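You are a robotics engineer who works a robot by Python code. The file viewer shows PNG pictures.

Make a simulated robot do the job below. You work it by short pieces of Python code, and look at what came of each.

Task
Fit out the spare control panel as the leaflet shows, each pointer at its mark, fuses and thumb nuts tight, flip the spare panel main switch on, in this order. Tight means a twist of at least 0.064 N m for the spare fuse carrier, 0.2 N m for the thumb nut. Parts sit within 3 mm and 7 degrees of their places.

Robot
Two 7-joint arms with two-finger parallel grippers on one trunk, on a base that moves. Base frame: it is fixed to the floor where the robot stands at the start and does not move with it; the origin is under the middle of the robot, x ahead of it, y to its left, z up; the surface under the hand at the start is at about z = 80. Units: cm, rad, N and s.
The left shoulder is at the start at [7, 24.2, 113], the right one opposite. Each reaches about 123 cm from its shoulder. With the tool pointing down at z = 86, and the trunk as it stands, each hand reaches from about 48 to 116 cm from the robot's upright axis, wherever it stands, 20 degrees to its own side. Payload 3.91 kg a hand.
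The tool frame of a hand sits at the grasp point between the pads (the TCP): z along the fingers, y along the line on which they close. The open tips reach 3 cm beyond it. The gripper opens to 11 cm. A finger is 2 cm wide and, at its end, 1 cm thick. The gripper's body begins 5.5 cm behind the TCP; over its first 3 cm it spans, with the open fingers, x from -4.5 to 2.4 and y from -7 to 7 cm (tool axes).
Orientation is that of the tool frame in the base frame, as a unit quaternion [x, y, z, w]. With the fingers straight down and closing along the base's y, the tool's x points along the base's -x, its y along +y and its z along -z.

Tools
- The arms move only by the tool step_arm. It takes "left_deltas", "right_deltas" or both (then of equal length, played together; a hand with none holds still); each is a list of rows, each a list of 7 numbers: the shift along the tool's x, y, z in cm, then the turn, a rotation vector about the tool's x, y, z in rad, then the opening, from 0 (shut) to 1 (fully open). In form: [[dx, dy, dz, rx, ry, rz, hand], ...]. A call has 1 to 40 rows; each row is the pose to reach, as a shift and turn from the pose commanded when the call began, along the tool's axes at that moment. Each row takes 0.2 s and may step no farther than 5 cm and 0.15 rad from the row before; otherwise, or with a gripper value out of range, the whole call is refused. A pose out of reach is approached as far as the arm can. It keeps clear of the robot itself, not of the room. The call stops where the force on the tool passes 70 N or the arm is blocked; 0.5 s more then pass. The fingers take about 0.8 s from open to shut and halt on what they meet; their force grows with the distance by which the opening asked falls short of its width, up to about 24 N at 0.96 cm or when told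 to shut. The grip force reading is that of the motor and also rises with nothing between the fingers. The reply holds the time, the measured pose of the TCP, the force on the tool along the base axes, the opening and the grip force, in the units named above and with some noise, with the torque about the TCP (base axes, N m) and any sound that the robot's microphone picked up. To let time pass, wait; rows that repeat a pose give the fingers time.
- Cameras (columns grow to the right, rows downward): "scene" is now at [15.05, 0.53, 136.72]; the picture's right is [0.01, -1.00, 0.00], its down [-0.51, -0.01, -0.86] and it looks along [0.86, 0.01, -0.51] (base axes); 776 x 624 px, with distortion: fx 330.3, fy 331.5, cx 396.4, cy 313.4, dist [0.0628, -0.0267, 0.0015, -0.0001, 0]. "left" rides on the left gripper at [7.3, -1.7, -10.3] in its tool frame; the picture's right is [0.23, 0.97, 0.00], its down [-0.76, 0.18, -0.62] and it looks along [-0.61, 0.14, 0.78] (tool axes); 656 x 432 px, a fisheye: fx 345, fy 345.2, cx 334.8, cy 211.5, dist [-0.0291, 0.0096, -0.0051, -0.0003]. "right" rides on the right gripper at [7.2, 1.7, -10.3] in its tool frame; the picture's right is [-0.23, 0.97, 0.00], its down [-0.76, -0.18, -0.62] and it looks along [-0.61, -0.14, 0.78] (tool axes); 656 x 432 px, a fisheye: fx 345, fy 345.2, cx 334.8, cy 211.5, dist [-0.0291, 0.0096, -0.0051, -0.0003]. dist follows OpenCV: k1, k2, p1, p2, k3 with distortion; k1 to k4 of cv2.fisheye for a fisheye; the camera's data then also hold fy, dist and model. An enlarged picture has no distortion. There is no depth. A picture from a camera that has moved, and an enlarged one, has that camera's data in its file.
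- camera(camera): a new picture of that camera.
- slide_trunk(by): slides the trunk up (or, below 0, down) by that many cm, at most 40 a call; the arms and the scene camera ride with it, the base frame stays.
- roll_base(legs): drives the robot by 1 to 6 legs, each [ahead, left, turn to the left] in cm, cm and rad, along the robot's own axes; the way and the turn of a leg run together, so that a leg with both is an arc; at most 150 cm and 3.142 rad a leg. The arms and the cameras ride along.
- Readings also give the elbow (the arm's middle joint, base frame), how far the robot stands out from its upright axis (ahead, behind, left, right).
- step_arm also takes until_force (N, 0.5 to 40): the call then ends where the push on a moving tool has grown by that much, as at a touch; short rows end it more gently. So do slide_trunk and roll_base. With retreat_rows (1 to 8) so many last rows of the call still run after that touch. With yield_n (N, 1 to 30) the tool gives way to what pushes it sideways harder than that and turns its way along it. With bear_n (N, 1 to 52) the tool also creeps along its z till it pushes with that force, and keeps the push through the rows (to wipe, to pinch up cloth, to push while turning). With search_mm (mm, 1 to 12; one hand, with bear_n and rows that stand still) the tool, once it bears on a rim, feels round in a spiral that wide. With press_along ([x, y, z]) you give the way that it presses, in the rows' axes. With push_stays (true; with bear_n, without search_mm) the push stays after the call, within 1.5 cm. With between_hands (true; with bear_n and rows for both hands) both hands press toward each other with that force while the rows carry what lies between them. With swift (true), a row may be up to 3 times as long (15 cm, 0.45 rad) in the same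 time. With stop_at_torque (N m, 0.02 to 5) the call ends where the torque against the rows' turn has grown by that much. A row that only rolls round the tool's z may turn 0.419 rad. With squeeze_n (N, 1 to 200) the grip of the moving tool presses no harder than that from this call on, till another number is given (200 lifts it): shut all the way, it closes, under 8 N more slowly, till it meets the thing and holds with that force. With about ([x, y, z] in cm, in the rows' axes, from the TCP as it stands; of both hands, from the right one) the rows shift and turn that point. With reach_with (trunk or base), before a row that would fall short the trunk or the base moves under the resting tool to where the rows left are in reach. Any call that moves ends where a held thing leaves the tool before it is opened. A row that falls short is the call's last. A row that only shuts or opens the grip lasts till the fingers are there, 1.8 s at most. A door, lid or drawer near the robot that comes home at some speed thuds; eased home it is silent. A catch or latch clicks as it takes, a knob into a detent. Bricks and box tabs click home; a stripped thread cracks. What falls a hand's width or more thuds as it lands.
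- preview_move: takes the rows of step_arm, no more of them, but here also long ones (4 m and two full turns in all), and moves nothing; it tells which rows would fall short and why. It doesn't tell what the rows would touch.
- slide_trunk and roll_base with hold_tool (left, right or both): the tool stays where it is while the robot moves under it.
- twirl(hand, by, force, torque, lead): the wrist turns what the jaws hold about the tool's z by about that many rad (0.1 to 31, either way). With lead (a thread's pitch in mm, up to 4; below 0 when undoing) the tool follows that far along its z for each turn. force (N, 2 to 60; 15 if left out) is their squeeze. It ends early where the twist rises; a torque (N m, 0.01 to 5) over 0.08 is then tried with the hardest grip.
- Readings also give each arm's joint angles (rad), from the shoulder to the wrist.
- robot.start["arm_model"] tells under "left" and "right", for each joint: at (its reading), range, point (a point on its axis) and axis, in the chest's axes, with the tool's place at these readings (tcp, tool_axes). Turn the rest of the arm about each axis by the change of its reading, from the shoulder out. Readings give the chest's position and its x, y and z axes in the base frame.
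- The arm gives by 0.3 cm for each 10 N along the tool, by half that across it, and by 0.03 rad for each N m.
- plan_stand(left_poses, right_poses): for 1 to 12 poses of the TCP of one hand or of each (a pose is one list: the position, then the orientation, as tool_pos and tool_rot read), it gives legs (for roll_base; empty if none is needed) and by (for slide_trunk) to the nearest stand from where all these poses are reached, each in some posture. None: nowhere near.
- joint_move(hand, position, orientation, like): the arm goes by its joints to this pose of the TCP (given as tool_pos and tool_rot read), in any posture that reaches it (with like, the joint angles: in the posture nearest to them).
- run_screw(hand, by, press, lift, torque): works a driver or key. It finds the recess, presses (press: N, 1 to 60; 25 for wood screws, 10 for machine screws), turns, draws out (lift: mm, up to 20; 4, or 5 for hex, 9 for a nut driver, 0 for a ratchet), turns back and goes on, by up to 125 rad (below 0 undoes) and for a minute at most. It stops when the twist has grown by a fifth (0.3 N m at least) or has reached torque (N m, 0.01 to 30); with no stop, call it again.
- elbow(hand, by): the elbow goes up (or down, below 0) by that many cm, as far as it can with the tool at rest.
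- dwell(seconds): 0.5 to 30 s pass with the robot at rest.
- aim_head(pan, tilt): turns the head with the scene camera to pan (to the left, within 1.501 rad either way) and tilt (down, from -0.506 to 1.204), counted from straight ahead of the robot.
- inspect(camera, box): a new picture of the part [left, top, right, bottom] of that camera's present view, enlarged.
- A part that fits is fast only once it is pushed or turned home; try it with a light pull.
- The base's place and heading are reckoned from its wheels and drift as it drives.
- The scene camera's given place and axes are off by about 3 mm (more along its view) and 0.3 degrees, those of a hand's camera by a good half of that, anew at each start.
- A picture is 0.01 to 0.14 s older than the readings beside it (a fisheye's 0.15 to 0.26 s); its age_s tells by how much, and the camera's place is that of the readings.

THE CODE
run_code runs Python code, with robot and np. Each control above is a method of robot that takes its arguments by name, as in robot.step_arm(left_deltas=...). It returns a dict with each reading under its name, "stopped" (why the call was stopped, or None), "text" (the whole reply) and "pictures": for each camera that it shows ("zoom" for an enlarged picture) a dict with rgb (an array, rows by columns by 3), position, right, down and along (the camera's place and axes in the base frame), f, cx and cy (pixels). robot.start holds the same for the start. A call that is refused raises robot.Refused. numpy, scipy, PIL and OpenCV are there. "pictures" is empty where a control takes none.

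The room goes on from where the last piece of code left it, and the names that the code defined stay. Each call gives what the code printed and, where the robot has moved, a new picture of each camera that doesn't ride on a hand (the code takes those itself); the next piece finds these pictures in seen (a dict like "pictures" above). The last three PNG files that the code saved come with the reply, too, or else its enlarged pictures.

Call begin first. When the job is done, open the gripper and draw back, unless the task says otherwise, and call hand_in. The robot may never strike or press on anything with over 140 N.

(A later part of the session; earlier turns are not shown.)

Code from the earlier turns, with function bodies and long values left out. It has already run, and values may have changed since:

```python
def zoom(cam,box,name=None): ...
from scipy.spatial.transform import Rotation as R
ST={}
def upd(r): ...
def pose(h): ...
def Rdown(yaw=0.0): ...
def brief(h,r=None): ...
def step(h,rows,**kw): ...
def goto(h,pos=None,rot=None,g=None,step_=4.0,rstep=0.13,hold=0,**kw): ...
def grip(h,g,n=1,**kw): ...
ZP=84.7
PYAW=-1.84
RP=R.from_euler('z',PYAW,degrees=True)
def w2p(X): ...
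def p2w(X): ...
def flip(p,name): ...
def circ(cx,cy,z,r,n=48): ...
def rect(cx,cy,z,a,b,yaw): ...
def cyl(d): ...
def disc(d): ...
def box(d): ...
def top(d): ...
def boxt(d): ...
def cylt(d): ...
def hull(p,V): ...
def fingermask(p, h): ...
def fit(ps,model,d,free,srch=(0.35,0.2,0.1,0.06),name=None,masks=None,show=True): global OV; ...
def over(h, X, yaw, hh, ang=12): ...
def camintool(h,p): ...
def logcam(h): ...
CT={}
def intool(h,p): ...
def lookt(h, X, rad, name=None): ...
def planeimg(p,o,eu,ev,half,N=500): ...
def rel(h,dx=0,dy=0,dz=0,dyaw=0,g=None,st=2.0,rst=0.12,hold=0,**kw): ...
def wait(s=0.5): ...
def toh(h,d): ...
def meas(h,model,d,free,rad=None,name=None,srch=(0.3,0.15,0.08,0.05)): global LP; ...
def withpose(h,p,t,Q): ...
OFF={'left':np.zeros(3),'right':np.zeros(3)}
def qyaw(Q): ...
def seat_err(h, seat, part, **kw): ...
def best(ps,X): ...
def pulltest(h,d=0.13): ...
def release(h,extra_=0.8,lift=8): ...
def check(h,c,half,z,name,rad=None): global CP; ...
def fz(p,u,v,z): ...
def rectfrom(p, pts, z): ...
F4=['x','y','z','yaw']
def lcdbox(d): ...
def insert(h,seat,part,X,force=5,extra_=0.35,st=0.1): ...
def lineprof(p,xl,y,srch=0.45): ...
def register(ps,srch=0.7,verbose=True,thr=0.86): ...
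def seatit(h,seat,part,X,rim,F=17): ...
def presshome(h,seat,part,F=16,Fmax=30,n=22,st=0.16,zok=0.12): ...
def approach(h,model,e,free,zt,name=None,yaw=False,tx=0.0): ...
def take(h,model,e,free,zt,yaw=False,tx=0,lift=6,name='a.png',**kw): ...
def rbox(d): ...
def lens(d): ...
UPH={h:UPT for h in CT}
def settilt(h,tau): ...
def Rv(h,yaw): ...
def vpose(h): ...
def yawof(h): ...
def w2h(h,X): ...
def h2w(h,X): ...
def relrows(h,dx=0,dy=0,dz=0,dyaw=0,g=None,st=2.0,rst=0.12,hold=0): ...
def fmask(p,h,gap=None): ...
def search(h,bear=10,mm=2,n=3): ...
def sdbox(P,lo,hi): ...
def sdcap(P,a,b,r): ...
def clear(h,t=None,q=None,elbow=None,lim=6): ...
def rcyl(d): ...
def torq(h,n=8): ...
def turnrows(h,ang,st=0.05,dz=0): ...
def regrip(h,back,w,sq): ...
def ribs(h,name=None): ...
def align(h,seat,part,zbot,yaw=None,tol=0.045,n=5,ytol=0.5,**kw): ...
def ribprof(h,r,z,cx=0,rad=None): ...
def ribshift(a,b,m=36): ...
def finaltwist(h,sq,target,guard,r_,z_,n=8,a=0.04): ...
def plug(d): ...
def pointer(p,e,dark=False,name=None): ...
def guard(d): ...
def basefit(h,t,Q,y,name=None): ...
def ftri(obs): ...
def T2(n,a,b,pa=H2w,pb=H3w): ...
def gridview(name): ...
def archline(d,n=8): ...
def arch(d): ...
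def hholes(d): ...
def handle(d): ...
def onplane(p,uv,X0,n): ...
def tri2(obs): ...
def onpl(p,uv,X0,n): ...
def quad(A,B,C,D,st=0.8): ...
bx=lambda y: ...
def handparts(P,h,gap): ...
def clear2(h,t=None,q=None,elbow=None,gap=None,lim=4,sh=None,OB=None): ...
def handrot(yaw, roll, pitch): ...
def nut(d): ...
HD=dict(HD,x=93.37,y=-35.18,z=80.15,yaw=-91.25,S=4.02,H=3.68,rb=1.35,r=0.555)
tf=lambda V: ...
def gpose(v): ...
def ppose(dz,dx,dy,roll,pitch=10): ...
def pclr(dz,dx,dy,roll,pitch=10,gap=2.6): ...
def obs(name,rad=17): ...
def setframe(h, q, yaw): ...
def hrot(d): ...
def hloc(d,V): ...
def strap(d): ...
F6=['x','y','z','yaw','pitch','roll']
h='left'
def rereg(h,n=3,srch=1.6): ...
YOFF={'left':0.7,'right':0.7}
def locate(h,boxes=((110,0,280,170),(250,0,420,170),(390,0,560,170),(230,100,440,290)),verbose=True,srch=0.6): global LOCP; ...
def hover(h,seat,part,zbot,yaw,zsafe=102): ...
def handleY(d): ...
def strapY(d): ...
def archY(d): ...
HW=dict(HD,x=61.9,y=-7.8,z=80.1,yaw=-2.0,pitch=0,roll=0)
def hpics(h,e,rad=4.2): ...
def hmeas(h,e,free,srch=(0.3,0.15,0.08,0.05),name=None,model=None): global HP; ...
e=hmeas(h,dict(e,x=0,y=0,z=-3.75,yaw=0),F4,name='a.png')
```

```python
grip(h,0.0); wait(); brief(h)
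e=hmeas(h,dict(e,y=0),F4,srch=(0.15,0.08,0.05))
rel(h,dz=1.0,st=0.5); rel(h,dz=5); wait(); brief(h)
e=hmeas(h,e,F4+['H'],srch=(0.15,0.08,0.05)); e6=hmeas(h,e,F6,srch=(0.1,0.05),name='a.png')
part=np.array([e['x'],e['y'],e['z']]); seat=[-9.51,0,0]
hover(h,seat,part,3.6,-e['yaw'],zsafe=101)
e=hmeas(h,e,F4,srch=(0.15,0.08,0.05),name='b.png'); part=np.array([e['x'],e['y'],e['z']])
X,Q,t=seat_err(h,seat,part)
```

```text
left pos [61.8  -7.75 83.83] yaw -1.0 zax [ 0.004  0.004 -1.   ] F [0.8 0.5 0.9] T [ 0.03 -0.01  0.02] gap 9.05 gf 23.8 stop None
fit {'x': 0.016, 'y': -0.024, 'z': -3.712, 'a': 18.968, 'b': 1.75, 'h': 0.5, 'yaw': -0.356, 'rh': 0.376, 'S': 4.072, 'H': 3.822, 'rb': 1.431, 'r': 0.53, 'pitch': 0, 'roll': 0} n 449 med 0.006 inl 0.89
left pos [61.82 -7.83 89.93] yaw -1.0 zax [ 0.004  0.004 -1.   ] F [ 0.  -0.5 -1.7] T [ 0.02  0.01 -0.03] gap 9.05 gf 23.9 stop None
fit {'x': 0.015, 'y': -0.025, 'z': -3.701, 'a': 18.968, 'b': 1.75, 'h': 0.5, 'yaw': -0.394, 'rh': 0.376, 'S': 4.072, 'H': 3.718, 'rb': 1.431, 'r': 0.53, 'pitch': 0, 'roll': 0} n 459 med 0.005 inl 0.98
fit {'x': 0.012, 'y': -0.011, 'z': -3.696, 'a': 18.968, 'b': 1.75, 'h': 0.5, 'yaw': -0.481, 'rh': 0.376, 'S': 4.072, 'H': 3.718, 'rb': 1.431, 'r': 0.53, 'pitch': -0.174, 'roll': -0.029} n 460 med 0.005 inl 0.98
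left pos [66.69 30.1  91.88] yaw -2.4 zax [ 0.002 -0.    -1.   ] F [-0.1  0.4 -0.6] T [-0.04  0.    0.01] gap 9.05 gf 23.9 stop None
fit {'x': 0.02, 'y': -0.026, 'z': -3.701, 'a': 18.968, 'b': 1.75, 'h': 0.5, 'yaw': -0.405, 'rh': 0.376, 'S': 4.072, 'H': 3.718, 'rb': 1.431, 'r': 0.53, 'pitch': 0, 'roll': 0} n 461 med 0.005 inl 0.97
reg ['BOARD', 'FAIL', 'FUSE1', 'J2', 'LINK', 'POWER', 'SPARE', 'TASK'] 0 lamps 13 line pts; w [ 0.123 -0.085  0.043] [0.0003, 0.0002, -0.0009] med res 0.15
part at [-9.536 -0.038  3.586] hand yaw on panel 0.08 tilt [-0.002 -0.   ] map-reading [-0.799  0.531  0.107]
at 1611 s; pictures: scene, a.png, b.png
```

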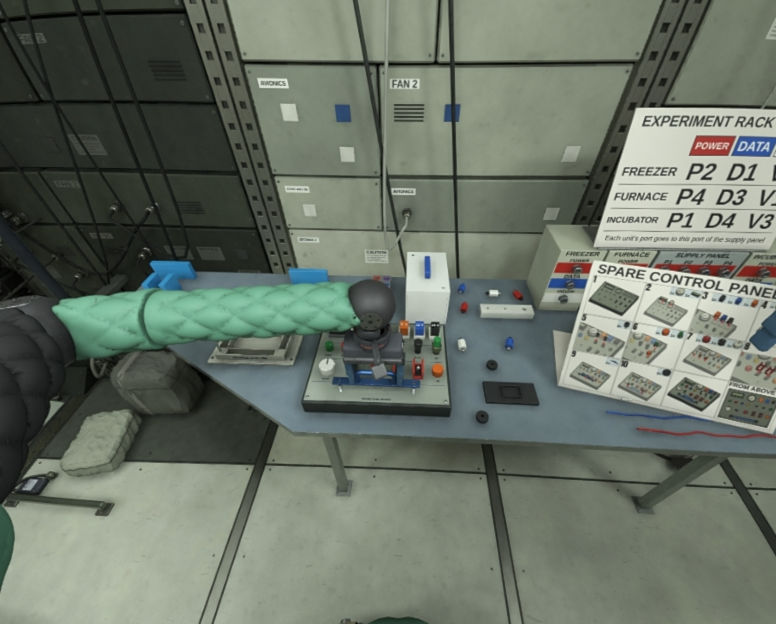

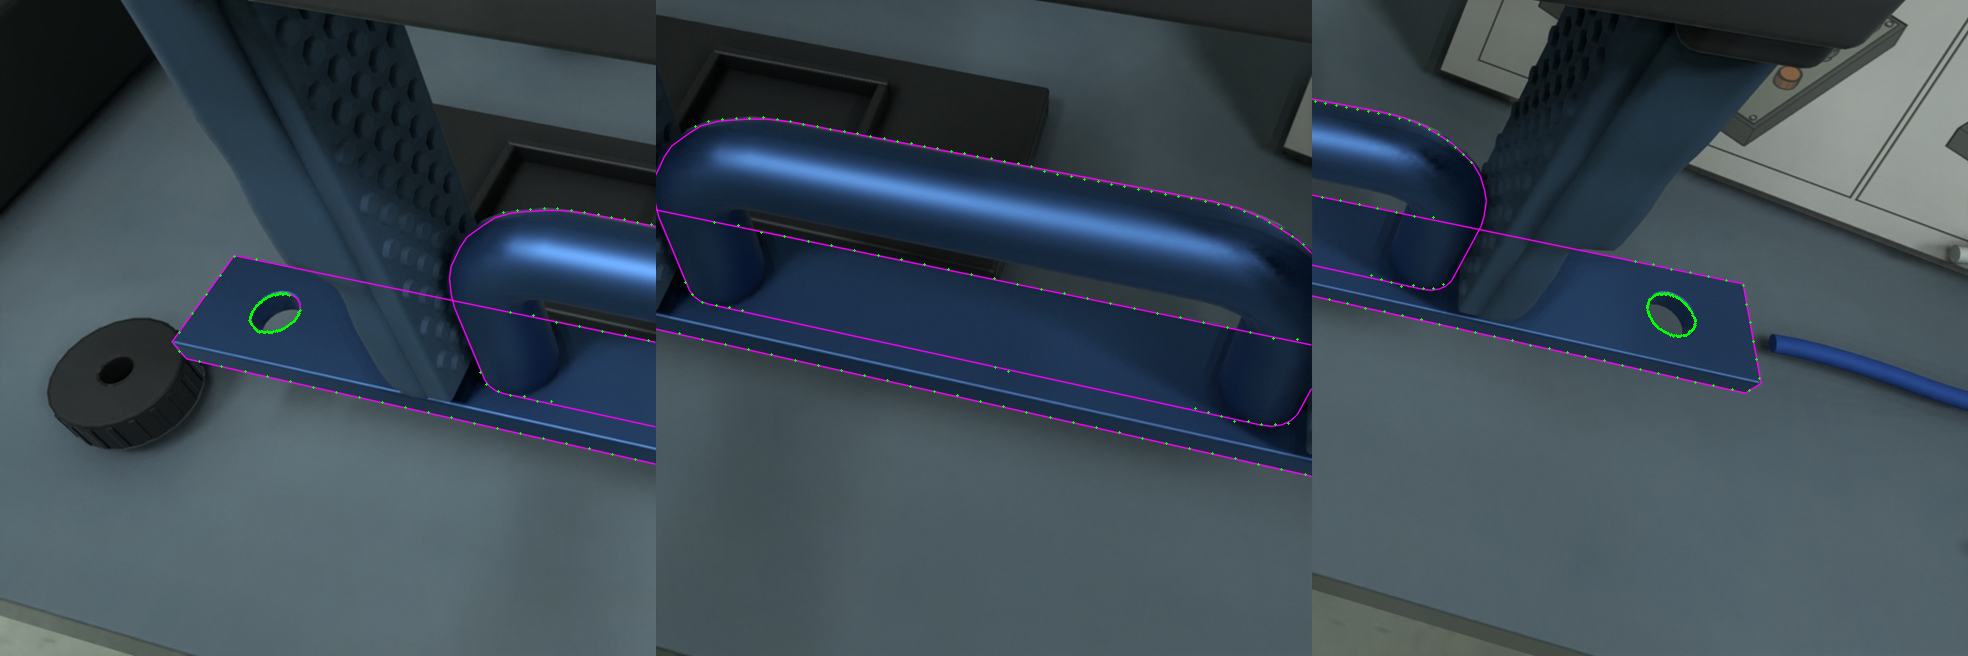

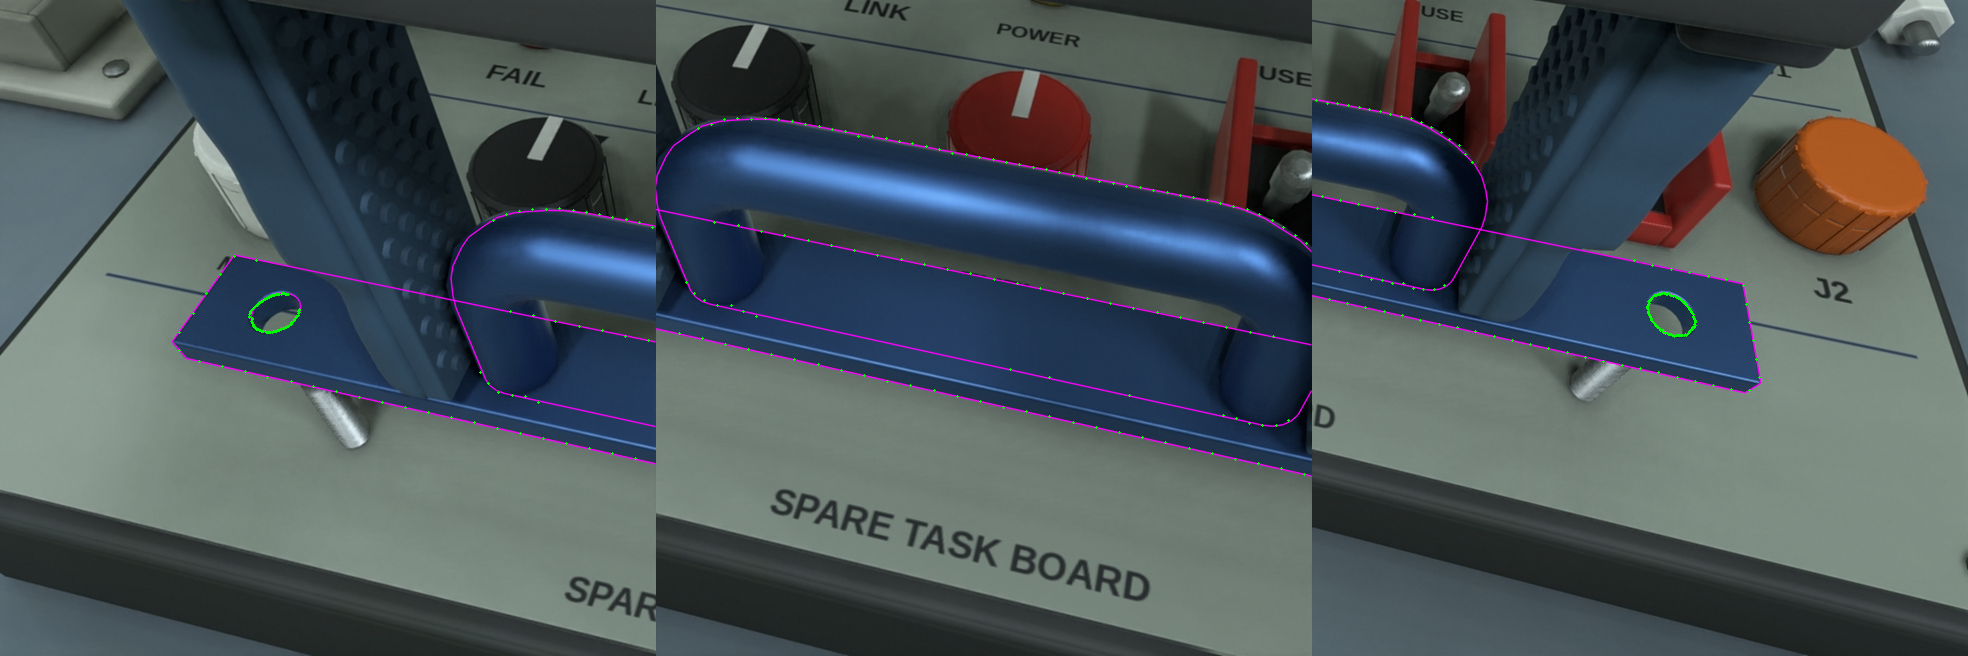

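```python
X=align(h,seat,part,2.7,-e['yaw'],tol=0.04,ytol=0.15,n=6)
t,Q=locate(h,verbose=False)
for s in(-8.2,8.2): print(w2p(t+Q.apply(hloc(dict(e,yaw=e['yaw']-90),[s,0,0]))))
```

```text
reg ['BOARD', 'FAIL', 'FUSE1', 'J2', 'LINK', 'POWER', 'SPARE', 'TASK'] 0 lamps 13 line pts; w [ 0.122 -0.085  0.043] [0.0003, 0.0002, -0.0009] med res 0.15
part at [-9.536 -0.038  3.586] hand yaw on panel 0.08 tilt [-0.002 -0.   ] map-reading [-0.799  0.531  0.107]
part at [-9.498 -0.016  2.759] hand yaw on panel 0.58 tilt [-0.001 -0.002] map-reading [-0.956  0.607  0.04 ]
part at [-9.502  0.013  2.701] hand yaw on panel 0.58 tilt [-0.001 -0.002] map-reading [-0.949  0.546 -0.007]
part at [-9.528 -0.059  2.683] hand yaw on panel 0.07 tilt [ 0.001 -0.002] map-reading [-0.932  0.553  0.105]
part at [-9.469 -0.044  2.71 ] hand yaw on panel 0.56 tilt [ 0.002 -0.003] map-reading [-0.908  0.512  0.062]
part at [-9.467 -0.015  2.689] hand yaw on panel 0.57 tilt [ 0.002 -0.003] map-reading [-0.896  0.511  0.07 ]
part at [-9.472  0.003  2.759] hand yaw on panel 0.56 tilt [ 0.001 -0.003] map-reading [-0.951  0.519  0.091]
[-9.495  8.203  2.785]
[-9.449 -8.197  2.734]
at 1619 s; pictures: scene, 3073_zoom.png, 3074_zoom.png, 3075_zoom.png
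```

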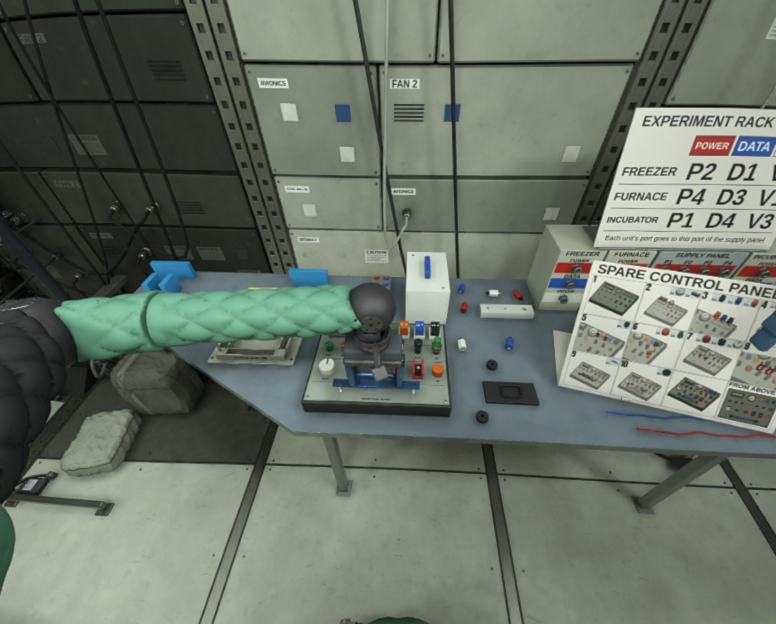

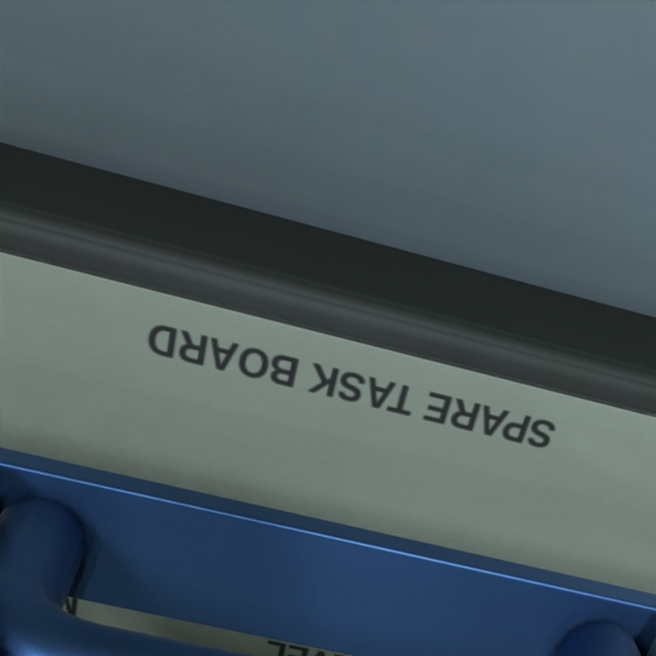

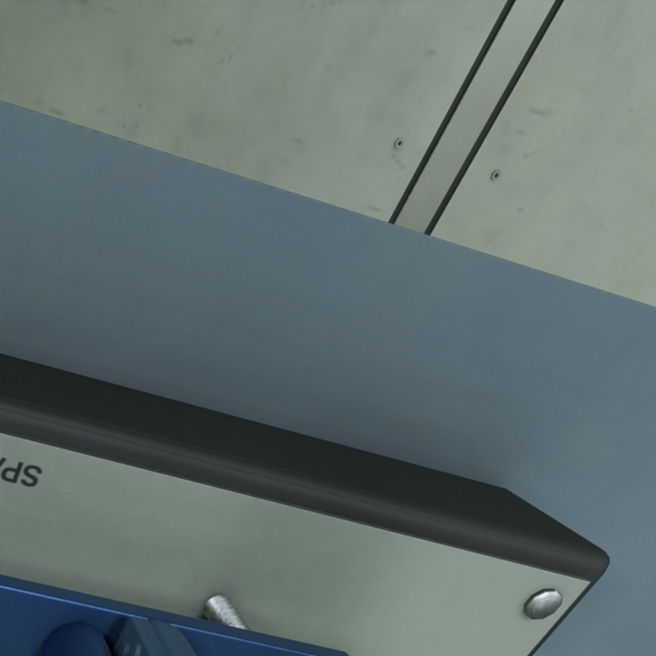

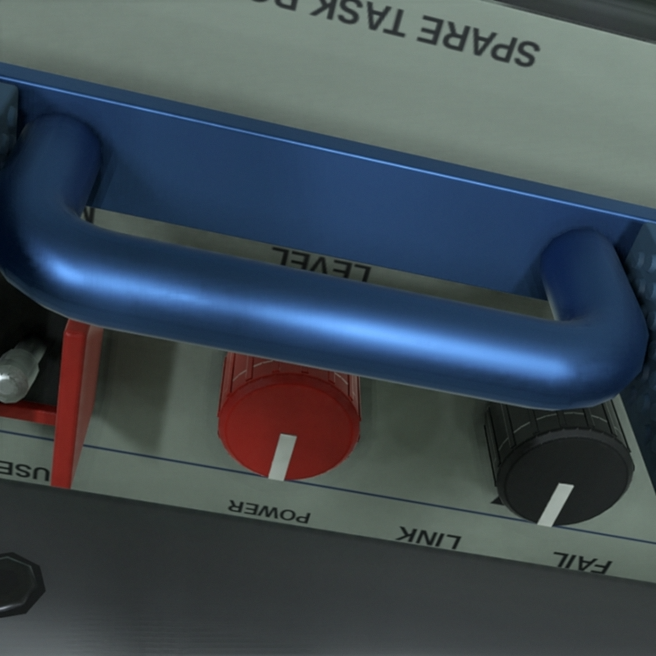

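```python
r=rel(h,dz=-1.3,st=0.1,until_force=3); wait(); brief(h); X,Q,t=seat_err(h,seat,part,verbose=False)
if not r['stopped']:
    X,r=insert(h,seat,part,X,force=5)
e2=hmeas(h,e,F4,srch=(0.15,0.08,0.05),name='a.png')
```

```text
left pos [66.85 30.21 89.84] yaw -1.8 zax [ 0.002  0.004 -1.   ] F [-0.1 -0.2 -1.1] T [0.02 0.   0.03] gap 9.05 gf 24.0 stop None
part at [-9.507  0.038  1.377] hand yaw on panel 0.57 tilt [-0.001 -0.003] map-reading [-0.923  0.485 -0.062]
  >> ["stopped in row 17 (left hand): the force on the tool changed by as much as was asked; the commanded pose now lies on the row's line, as far along as the tool got"]
left pos [66.75 30.16 88.34] yaw -1.8 zax [ 0.002  0.002 -1.   ] F [-0.6 -0.3 -0.7] T [-0.03  0.04  0.  ] gap 9.05 gf 24.0 stop stopped in row 17 (left hand): the force on the tool changed by as much as was asked; the commanded pose now lies on the row's line, as far along as the tool got
part at [-9.531  0.056 -0.014] hand yaw on panel 0.58 tilt [-0.001 -0.004] map-reading [-0.849  0.551  0.048]
fit {'x': 0.011, 'y': -0.016, 'z': -3.688, 'a': 18.968, 'b': 1.75, 'h': 0.5, 'yaw': -0.385, 'rh': 0.376, 'S': 4.072, 'H': 3.718, 'rb': 1.431, 'r': 0.53, 'pitch': 0, 'roll': 0} n 461 med 0.009 inl 0.94
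at 1627 s; pictures: scene, a.png
```

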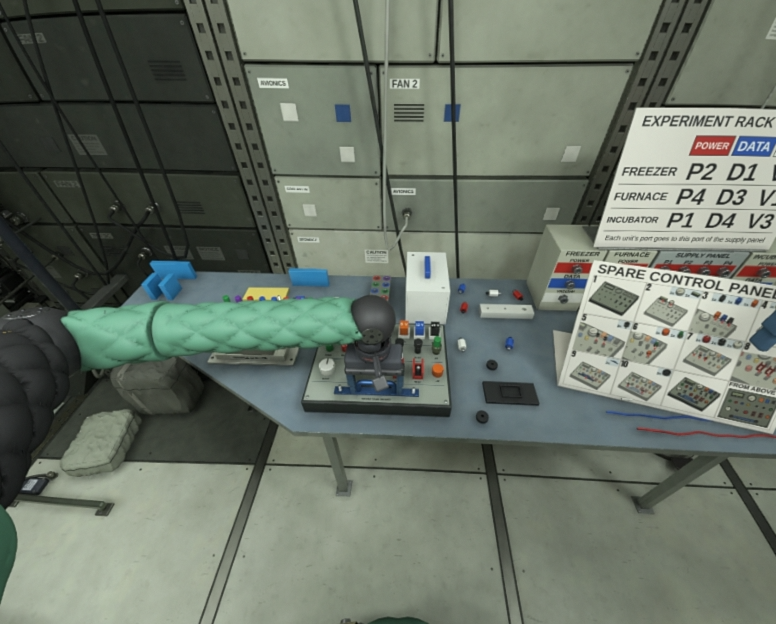

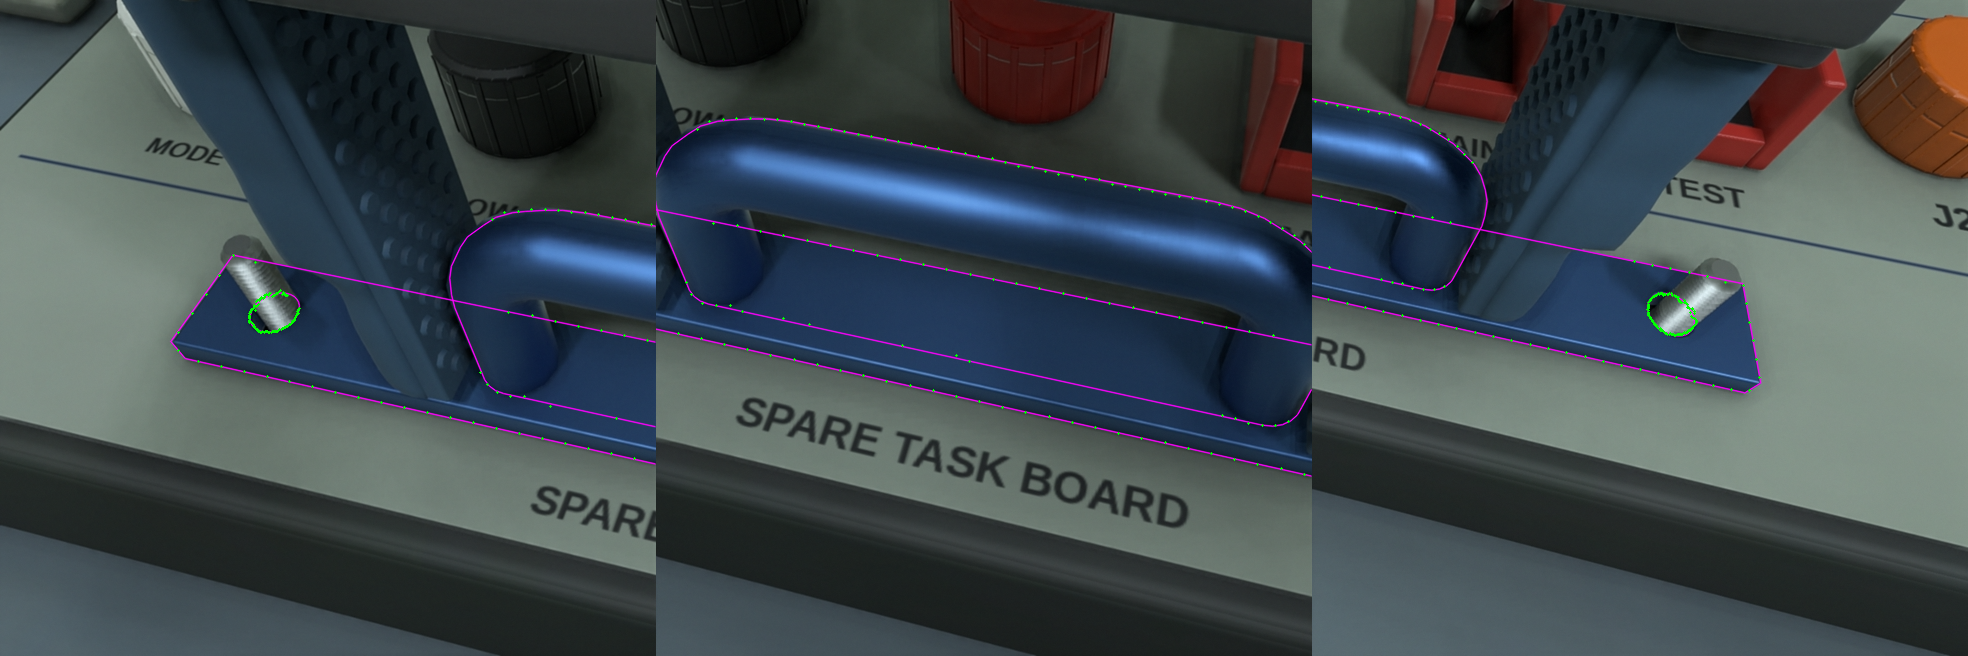

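```python
X=presshome(h,seat,part,F=6,Fmax=12,n=5)
release(h,0.9,9); brief(h)
check(h,(-9.5,0),11,0.5,'a.png',rad=9)
goto(h,[63.3,6.4,100],Rdown(0),g=4.4/11); goto(h,[63.3,6.4,89],Rdown(0),step_=2,until_force=5); wait(); brief(h); print(ST['left_elbow'])
NM=dict(r=1.36,h=1.08,rr=0.08,rh=0.334)
e=toh(h,dict(NM,x=63.3,y=6.4,z=80.55)); e=meas(h,nut,e,['x','y'],srch=(0.7,0.4,0.2,0.1)); e=meas(h,nut,e,['x','y','r','h'],srch=(0.15,0.08,0.05),name='b.png')
```

```text
F [-1.41, 0.15, 3.85] part [-9.49  -0.056 -0.01 ]
  F [-0.39, 0.74, 6.42] part [-9.489 -0.06  -0.011]
  unloaded [-0.36, -0.47, 1.35]
left pos [66.73 30.22 97.34] yaw -2.4 zax [ 0.  0. -1.] F [ 0.2 -0.2 -0.2] T [-0.02 -0.01 -0.01] gap 9.99 gf 0.1 stop None
left pos [63.32  6.45 89.11] yaw 0.0 zax [ 0.006 -0.006 -1.   ] F [-1.   0.4  0.1] T [-0.01  0.01  0.02] gap 4.37 gf 0.0 stop None
[66.96, 56.69, 106.68]
fit {'r': 1.36, 'h': 1.08, 'rr': 0.08, 'rh': 0.334, 'x': -0.492, 'y': 0.314, 'z': np.float64(-8.56)} n 240 med 0.010 inl 0.97
fit {'r': 1.389, 'h': 0.97, 'rr': 0.08, 'rh': 0.334, 'x': -0.452, 'y': 0.334, 'z': np.float64(-8.56)} n 239 med 0.007 inl 0.97
at 1642 s; pictures: scene, a.png, b.png
```

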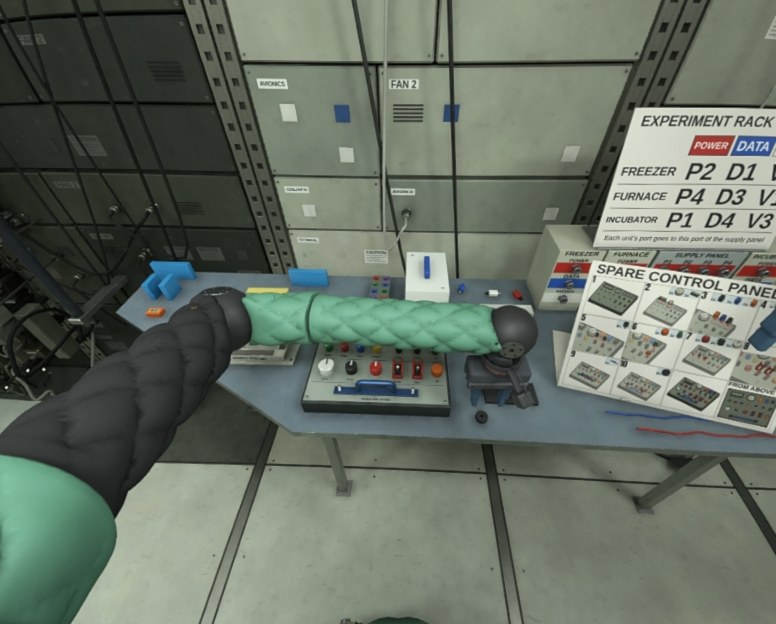

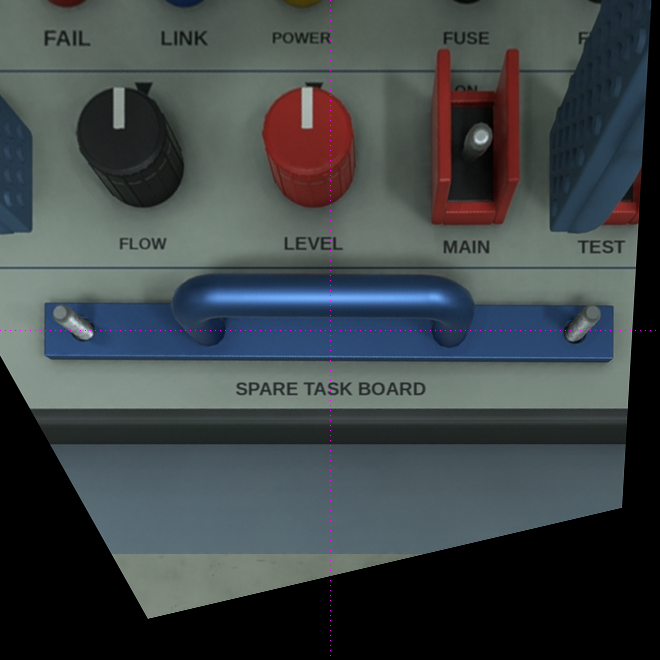

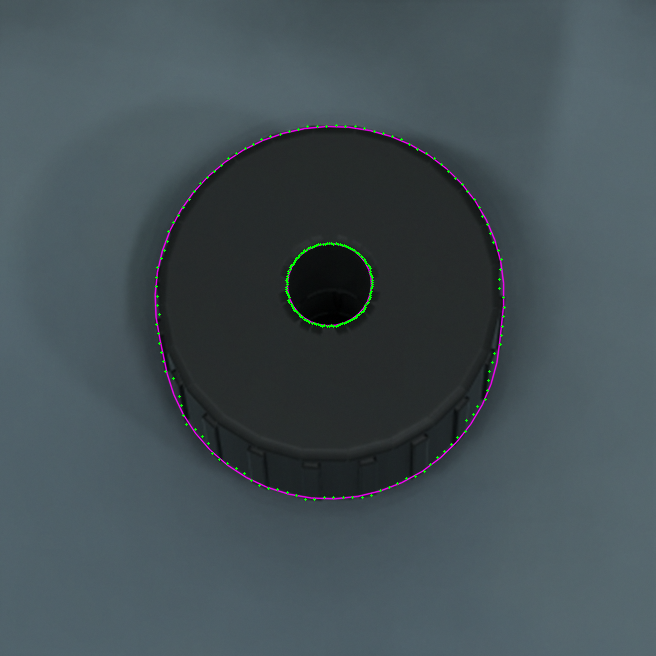

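```python
NM=dict(r=1.37,h=1.06,rr=0.08,rh=0.334)
zs=[ (wait(),pose(h)[0][2])[1] for i in range(2)]
e=dict(e,**NM); e['z']=80.56-np.mean(zs); e=meas(h,nut,e,['x','y'],srch=(0.15,0.08,0.05))
e=take(h,nut,e,['x','y'],-2.8,lift=7)
ez=meas(h,nut,dict(e,y=0),['x','z'],srch=(0.1,0.05))
```

```text
fit {'r': 1.37, 'h': 1.06, 'rr': 0.08, 'rh': 0.334, 'x': -0.496, 'y': 0.31, 'z': np.float64(-8.55)} n 240 med 0.008 inl 0.97
fit {'r': 1.37, 'h': 1.06, 'rr': 0.08, 'rh': 0.334, 'x': 0.056, 'y': 0.045, 'z': np.float64(-2.755)} n 239 med 0.008 inl 0.96
fit {'r': 1.37, 'h': 1.06, 'rr': 0.08, 'rh': 0.334, 'x': 0.009, 'y': -0.063, 'z': np.float64(-2.755)} n 239 med 0.010 inl 0.99
left pos [62.87  6.87 83.28] yaw -0.1 zax [ 0.002 -0.004 -1.   ] F [0.1 0.3 0.5] T [-0.01 -0.01  0.  ] gap 4.37 gf 0.1 stop None
left pos [62.9   6.69 83.13] yaw 0.0 zax [ 0.     0.002 -1.   ] F [-0.1 -0.3 -0.5] T [0.   0.02 0.02] gap 2.53 gf 23.8 stop None
fit {'r': 1.37, 'h': 1.06, 'rr': 0.08, 'rh': 0.334, 'x': 0.031, 'y': 0.016, 'z': np.float64(-2.755)} n 189 med 0.007 inl 1.00
left pos [62.75  6.82 90.33] yaw 0.0 zax [ 0.     0.002 -1.   ] F [ 0.2  0.  -0.5] T [-0.01  0.    0.  ] gap 2.53 gf 23.6 stop None
fit {'r': 1.37, 'h': 1.06, 'rr': 0.08, 'rh': 0.334, 'x': -0.03, 'y': 0.002, 'z': -2.65} n 188 med 0.006 inl 1.00
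fit {'r': 1.37, 'h': 1.06, 'rr': 0.08, 'rh': 0.334, 'x': 0.028, 'y': 0.016, 'z': np.float64(-2.755)} n 188 med 0.006 inl 0.91
fit {'r': 1.37, 'h': 1.06, 'rr': 0.08, 'rh': 0.334, 'x': -0.034, 'y': 0, 'z': -2.644} n 188 med 0.007 inl 1.00
at 1651 s; pictures: scene, a.png
```

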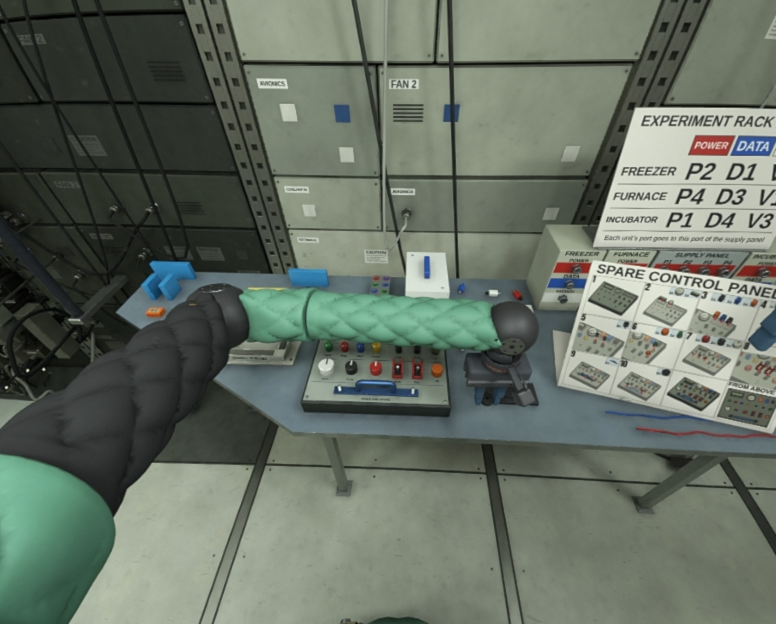

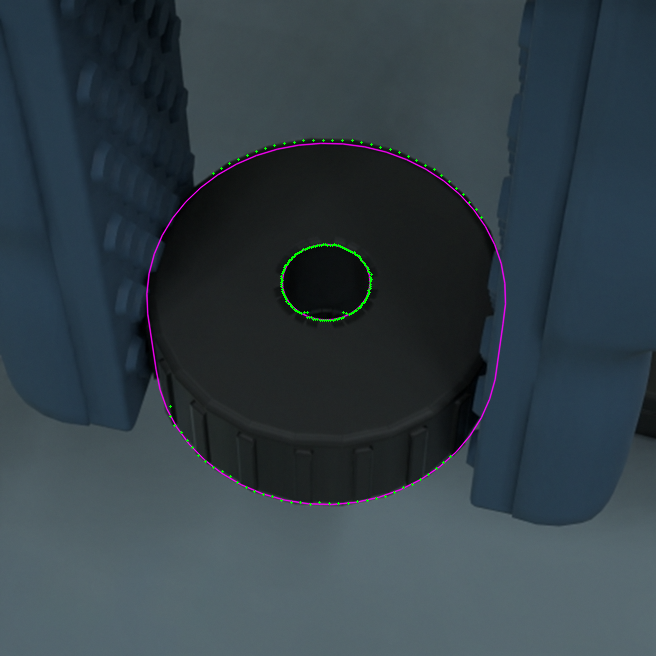

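```python
part=np.array([0.0,0,-3.16]); seat=[-9.505,-8.21,0.5]; e=dict(e,x=0.0,y=0,z=-2.70)
hover(h,seat,part,3.2,0,zsafe=98)
X=align(h,seat,part,2.7,0,tol=0.035,ytol=1.5)
r=rel(h,dz=-2.2,st=0.1,until_force=3); wait(); brief(h); X,Q,t=seat_err(h,seat,part,verbose=False)
meas(h,nut,e,['x','z'],srch=(0.1,0.05)); p=lookt(h,[0,0,-3],3); flip(p,'a.png')
```

```text
left pos [66.68 21.98 90.86] yaw -2.6 zax [ 0.008  0.008 -1.   ] F [-0.4 -0.1 -1. ] T [-0.01 -0.02 -0.03] gap 2.53 gf 23.8 stop None
reg ['BOARD', 'J2', 'SPARE', 'TASK'] 0 lamps 9 line pts; w [ 0.051 -0.227  0.205] [0.0001, 0.0028, -0.0016] med res 0.18
part at [-9.388 -8.257  3.25 ] hand yaw on panel -0.19 tilt [-0.005 -0.008] map-reading [-0.895  0.381  0.25 ]
part at [-9.488 -8.253  2.697] hand yaw on panel -0.20 tilt [-0.005 -0.008] map-reading [-0.803  0.489  0.086]
part at [-9.503 -8.23   2.699] hand yaw on panel -0.22 tilt [-0.005 -0.007] map-reading [-0.807  0.505  0.079]
  >> ["stopped in row 21 (left hand): the force on the tool changed by as much as was asked; the commanded pose now lies on the row's line, as far along as the tool got"]
left pos [66.54 21.88 88.69] yaw -2.6 zax [ 0.006  0.008 -1.   ] F [-1.   2.8 -1. ] T [-0.02 -0.01  0.01] gap 2.52 gf 23.8 stop None
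part at [-9.466 -8.205  0.829] hand yaw on panel -0.15 tilt [-0.006 -0.008] map-reading [-0.834  0.536 -0.001]
fit {'r': 1.37, 'h': 1.06, 'rr': 0.08, 'rh': 0.334, 'x': -0.047, 'y': 0, 'z': -2.631} n 188 med 0.006 inl 0.99
at 1663 s; pictures: scene, a.png
```

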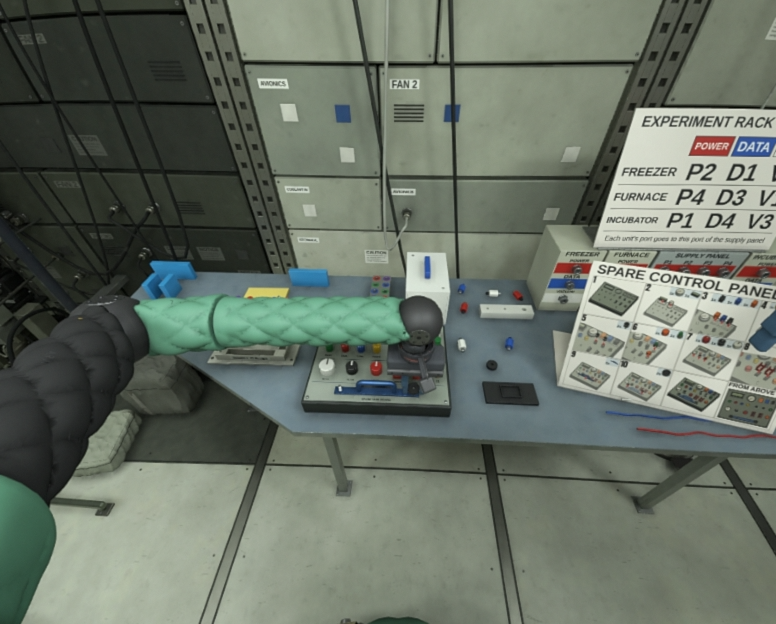

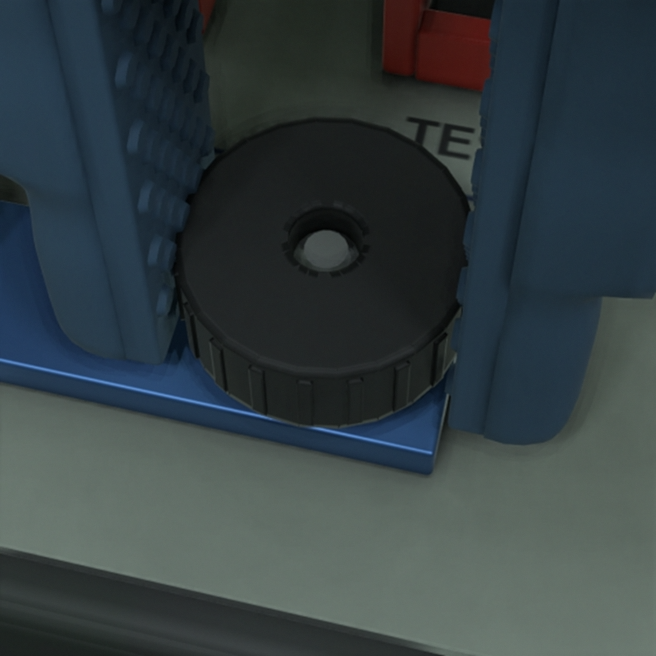

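```python
print(ST["left joints allow a turn about the tool's z of"], clear(h))
def nutz(h,e,name=None,verbose=True):
    t,Q=locate(h,verbose=False); X=w2p(t)
    # nut axis is the stud; solve its height from the picture
    c=Q.inv().apply(p2w([seat[0],seat[1],1.2])-t); p=withpose(h,lookt(h,c+[0,0,0.5],2.4),t,Q)
    S=p2w([seat[0],seat[1],0]); z0=t[2]+e['z']
    d=fit(p,nut,dict(NM,x=S[0],y=S[1],z=z0),['z'],srch=(0.3,0.15,0.08,0.05),masks=[fmask(intool(h,p),h)],name=name,show=False)
    if verbose: print('TCP on panel',X,'tilt',Q.apply([0,0,1])[:2],'disc bottom %.3f'%(d['z']-ZP))
    return X,d['z']-ZP
nutz(h,e)
grip(h,0.0,n=2,squeeze_n=10); wait(); brief(h)
y0=yawof(h)
r=step(h,turnrows(h,3.9,0.1),bear_n=2.5,stop_at_torque=0.08); print(r['text'][-300:]); wait(); brief(h); print(torq(h,4))
p=lookt(h,[0,0,-3],3); flip(p,'a.png')
```

```text
[4.538, -1.745] []
TCP on panel [-9.485 -8.23   3.989] tilt [-0.006 -0.008] disc bottom 1.325
left pos [66.54 21.87 88.69] yaw -2.6 zax [ 0.004  0.008 -1.   ] F [ 0.6  3.9 -1.2] T [-0.05  0.04  0.09] gap 2.57 gf 10.1 stop None
 z of: [0.698, -5.585]
trunk travel left (down, up): [-71.9, 22.1]
robot x, y, heading: [10.32, 25.42, -0.007]
stands out: [66.2, 27.0, 52.6, 87.1]
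chest position: [11.02, 25.11, 127.69]
chest axes: [[1.0, 0.0008, -0.0062], [-0.0008, 1.0, 0.0028], [0.0062, -0.0028, 1.0]]
head pan, tilt: [0.0, 0.749]
left pos [66.49 21.83 88.37] yaw 133.6 zax [ 0.007  0.01  -1.   ] F [-0.2  3.6  1.6] T [0.16 0.   0.03] gap 2.55 gf 9.6 stop None
(array([ 0.135, -0.022,  0.025]), array([0.217, 3.725, 1.853]))
at 1675 s; pictures: scene, a.png
```

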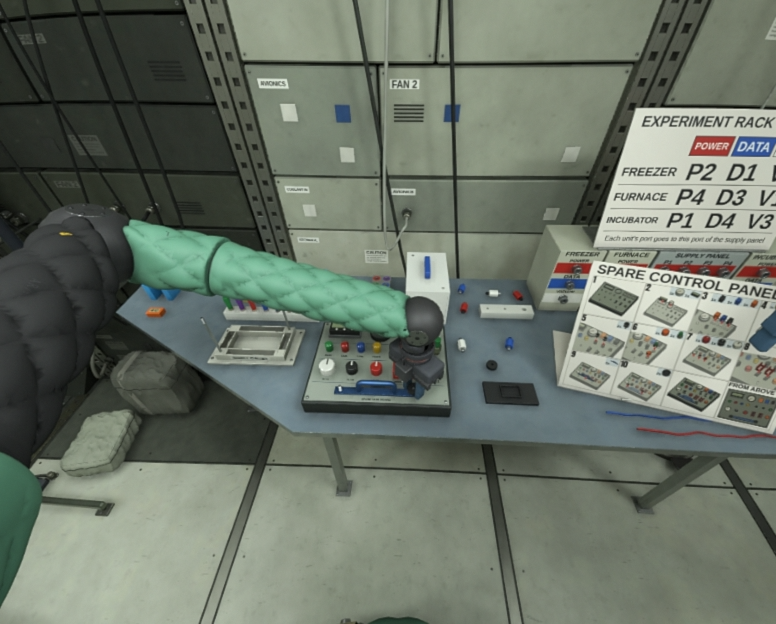

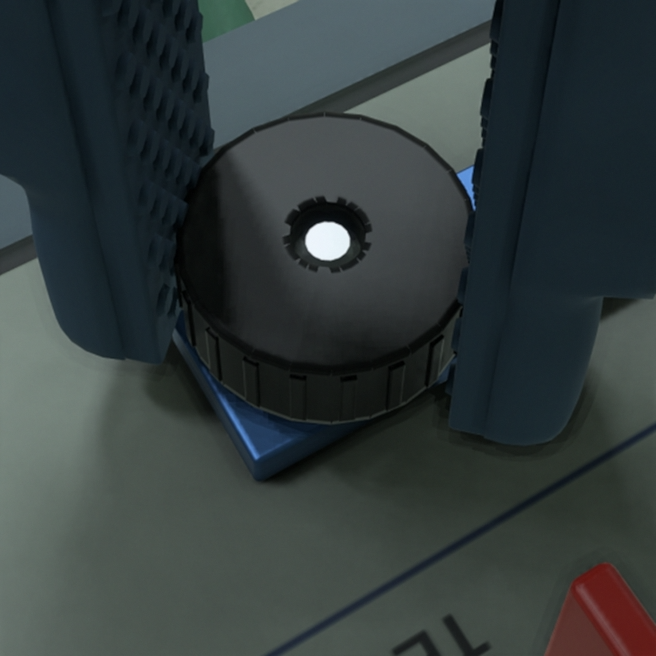

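```python
def back(h,ang):
    f=ST.get(h+'_mean force',[0,0,0])[2]
    if f>1.5: rel(h,dz=f*0.032)
    grip(h,3.4/11); wait()
    r=step(h,turnrows(h,-ang,0.25)); wait(); return r
back(h,3.9); brief(h)
X,zn=nutz(h,e,'a.png'); print(ST['left_elbow'],ST['left_joint angles'])
```

```text
left pos [66.61 21.88 88.48] yaw -2.6 zax [ 0.004  0.004 -1.   ] F [ 0.1 -0.4 -0.1] T [ 0.05 -0.02 -0.02] gap 3.42 gf 0.0 stop None
TCP on panel [-9.48  -8.262  3.864] tilt [-0.004 -0.004] disc bottom 1.265
[61.42, 71.92, 104.93] [1.094, 0.489, -1.478, 2.073, 1.129, -1.649, 1.497]
at 1681 s; pictures: scene, a.png
```

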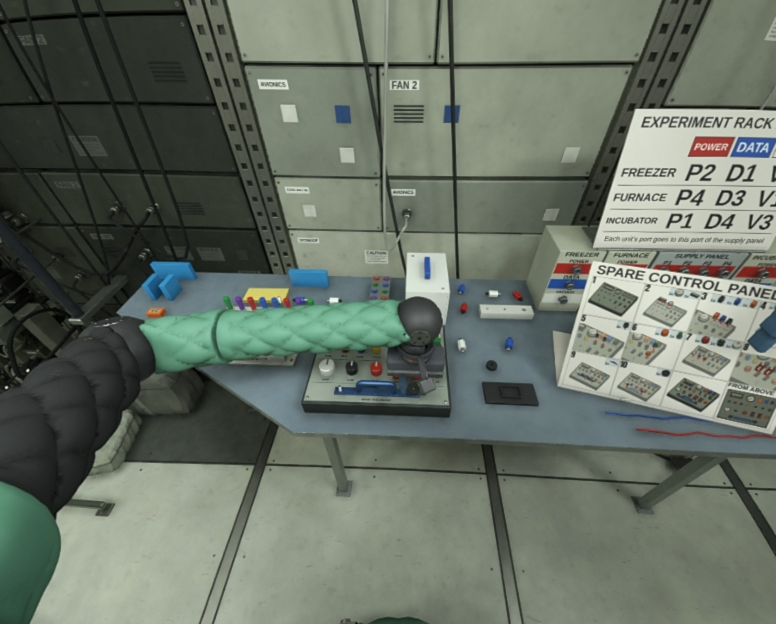

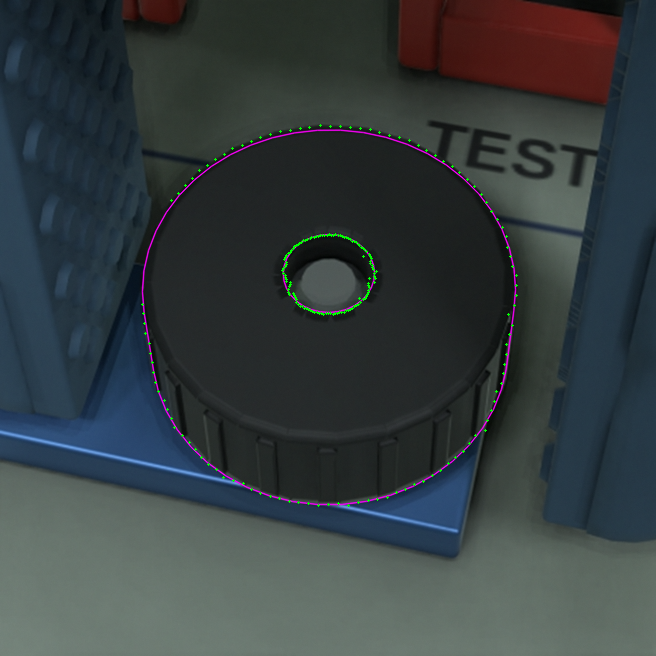

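```python
def recentre(h,zn,tol=0.05,n=3):
    for i in range(n+1):
        t,Q=locate(h,verbose=False); X=w2p(t+Q.apply([0,0,-2.3])); d=np.array([seat[0]-X[0],seat[1]-X[1],zn+0.42-X[2]]); m=np.hypot(d[0],d[1])
        if i==n or (m<tol and abs(d[2])<0.12): break
        d=Q.inv().apply(RP.apply(d)); d[:2]*=max(m-0.03,0.5*m)/max(m,1e-6)
        a=relrows(h,d[0],d[1],d[2]+0.4,0,st=1.0); b=relrows(h,*d,0,st=5)[-1]; step(h,a+[a[-1],b,b]); wait()
    return X
def stroke(h,zn,ang=3.9,sq=10,tq=0.08):
    X=recentre(h,zn); grip(h,0.0,n=3,squeeze_n=sq); wait(); y0=yawof(h); gap=ST[h+'_finger_gap']
    r=step(h,turnrows(h,ang,0.1),bear_n=2.5,stop_at_torque=tq); wait(); T,F=torq(h,3)
    a=np.radians((y0-yawof(h)+20)%360-20)
    print('centre',X,'gap',gap,'turned %.2f'%a,'T',T,'F',F,'stopped' if r['stopped'] else '')
    return r,a
for k in range(6):
    r,a=stroke(h,zn)
    if r['stopped']: break
    back(h,a); z_=zn; X,zn=nutz(h,e,'a.png')
    if z_-zn<0.02: break
p=lookt(h,[0,0,-3],3); flip(p,'b.png'); brief(h)
```

```text
centre [-9.496 -8.225  1.676] gap 2.58 turned 3.90 T [ 0.06  -0.027  0.007] F [0.86  4.197 5.28 ] 
TCP on panel [-9.517 -8.236  3.916] tilt [-0.006 -0.006] disc bottom 1.207
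centre [-9.503 -8.222  1.617] gap 2.61 turned 3.90 T [-0.003 -0.05   0.01 ] F [ 0.633 -0.53   1.997] 
TCP on panel [-9.49  -8.159  3.69 ] tilt [-0.008 -0.01 ] disc bottom 1.153
centre [-9.493 -8.219  1.502] gap 2.61 turned 3.89 T [-0.007 -0.013 -0.017] F [ 0.377 -0.5    1.617] 
TCP on panel [-9.517 -8.223  3.648] tilt [-0.006 -0.004] disc bottom 1.111
centre [-9.532 -8.209  1.54 ] gap 2.62 turned 3.90 T [-0.02  -0.003 -0.027] F [ 0.297 -0.207  1.477] 
TCP on panel [-9.522 -8.267  3.689] tilt [-0.002 -0.004] disc bottom 1.046
centre [-9.517 -8.258  1.389] gap 2.64 turned 3.90 T [-0.03  -0.02   0.013] F [ 0.153 -0.683  4.303] 
TCP on panel [-9.573 -8.258  3.597] tilt [-0.002 -0.002] disc bottom 0.957
  >> ['stopped in row 15 (left hand): the torque grew by the amount asked; the commanded pose is now the measured one']
centre [-9.478 -8.215  1.389] gap 2.65 turned 1.43 T [-0.013 -0.003 -0.03 ] F [ 0.543 -0.587 -0.007] stopped
left pos [66.51 21.84 88.23] yaw -84.4 zax [ 0.004  0.004 -1.   ] F [ 0.1 -0.4 -0.5] T [ 0.    0.03 -0.02] gap 2.65 gf 8.4 stop None
at 1787 s; pictures: scene, a.png, b.png
```

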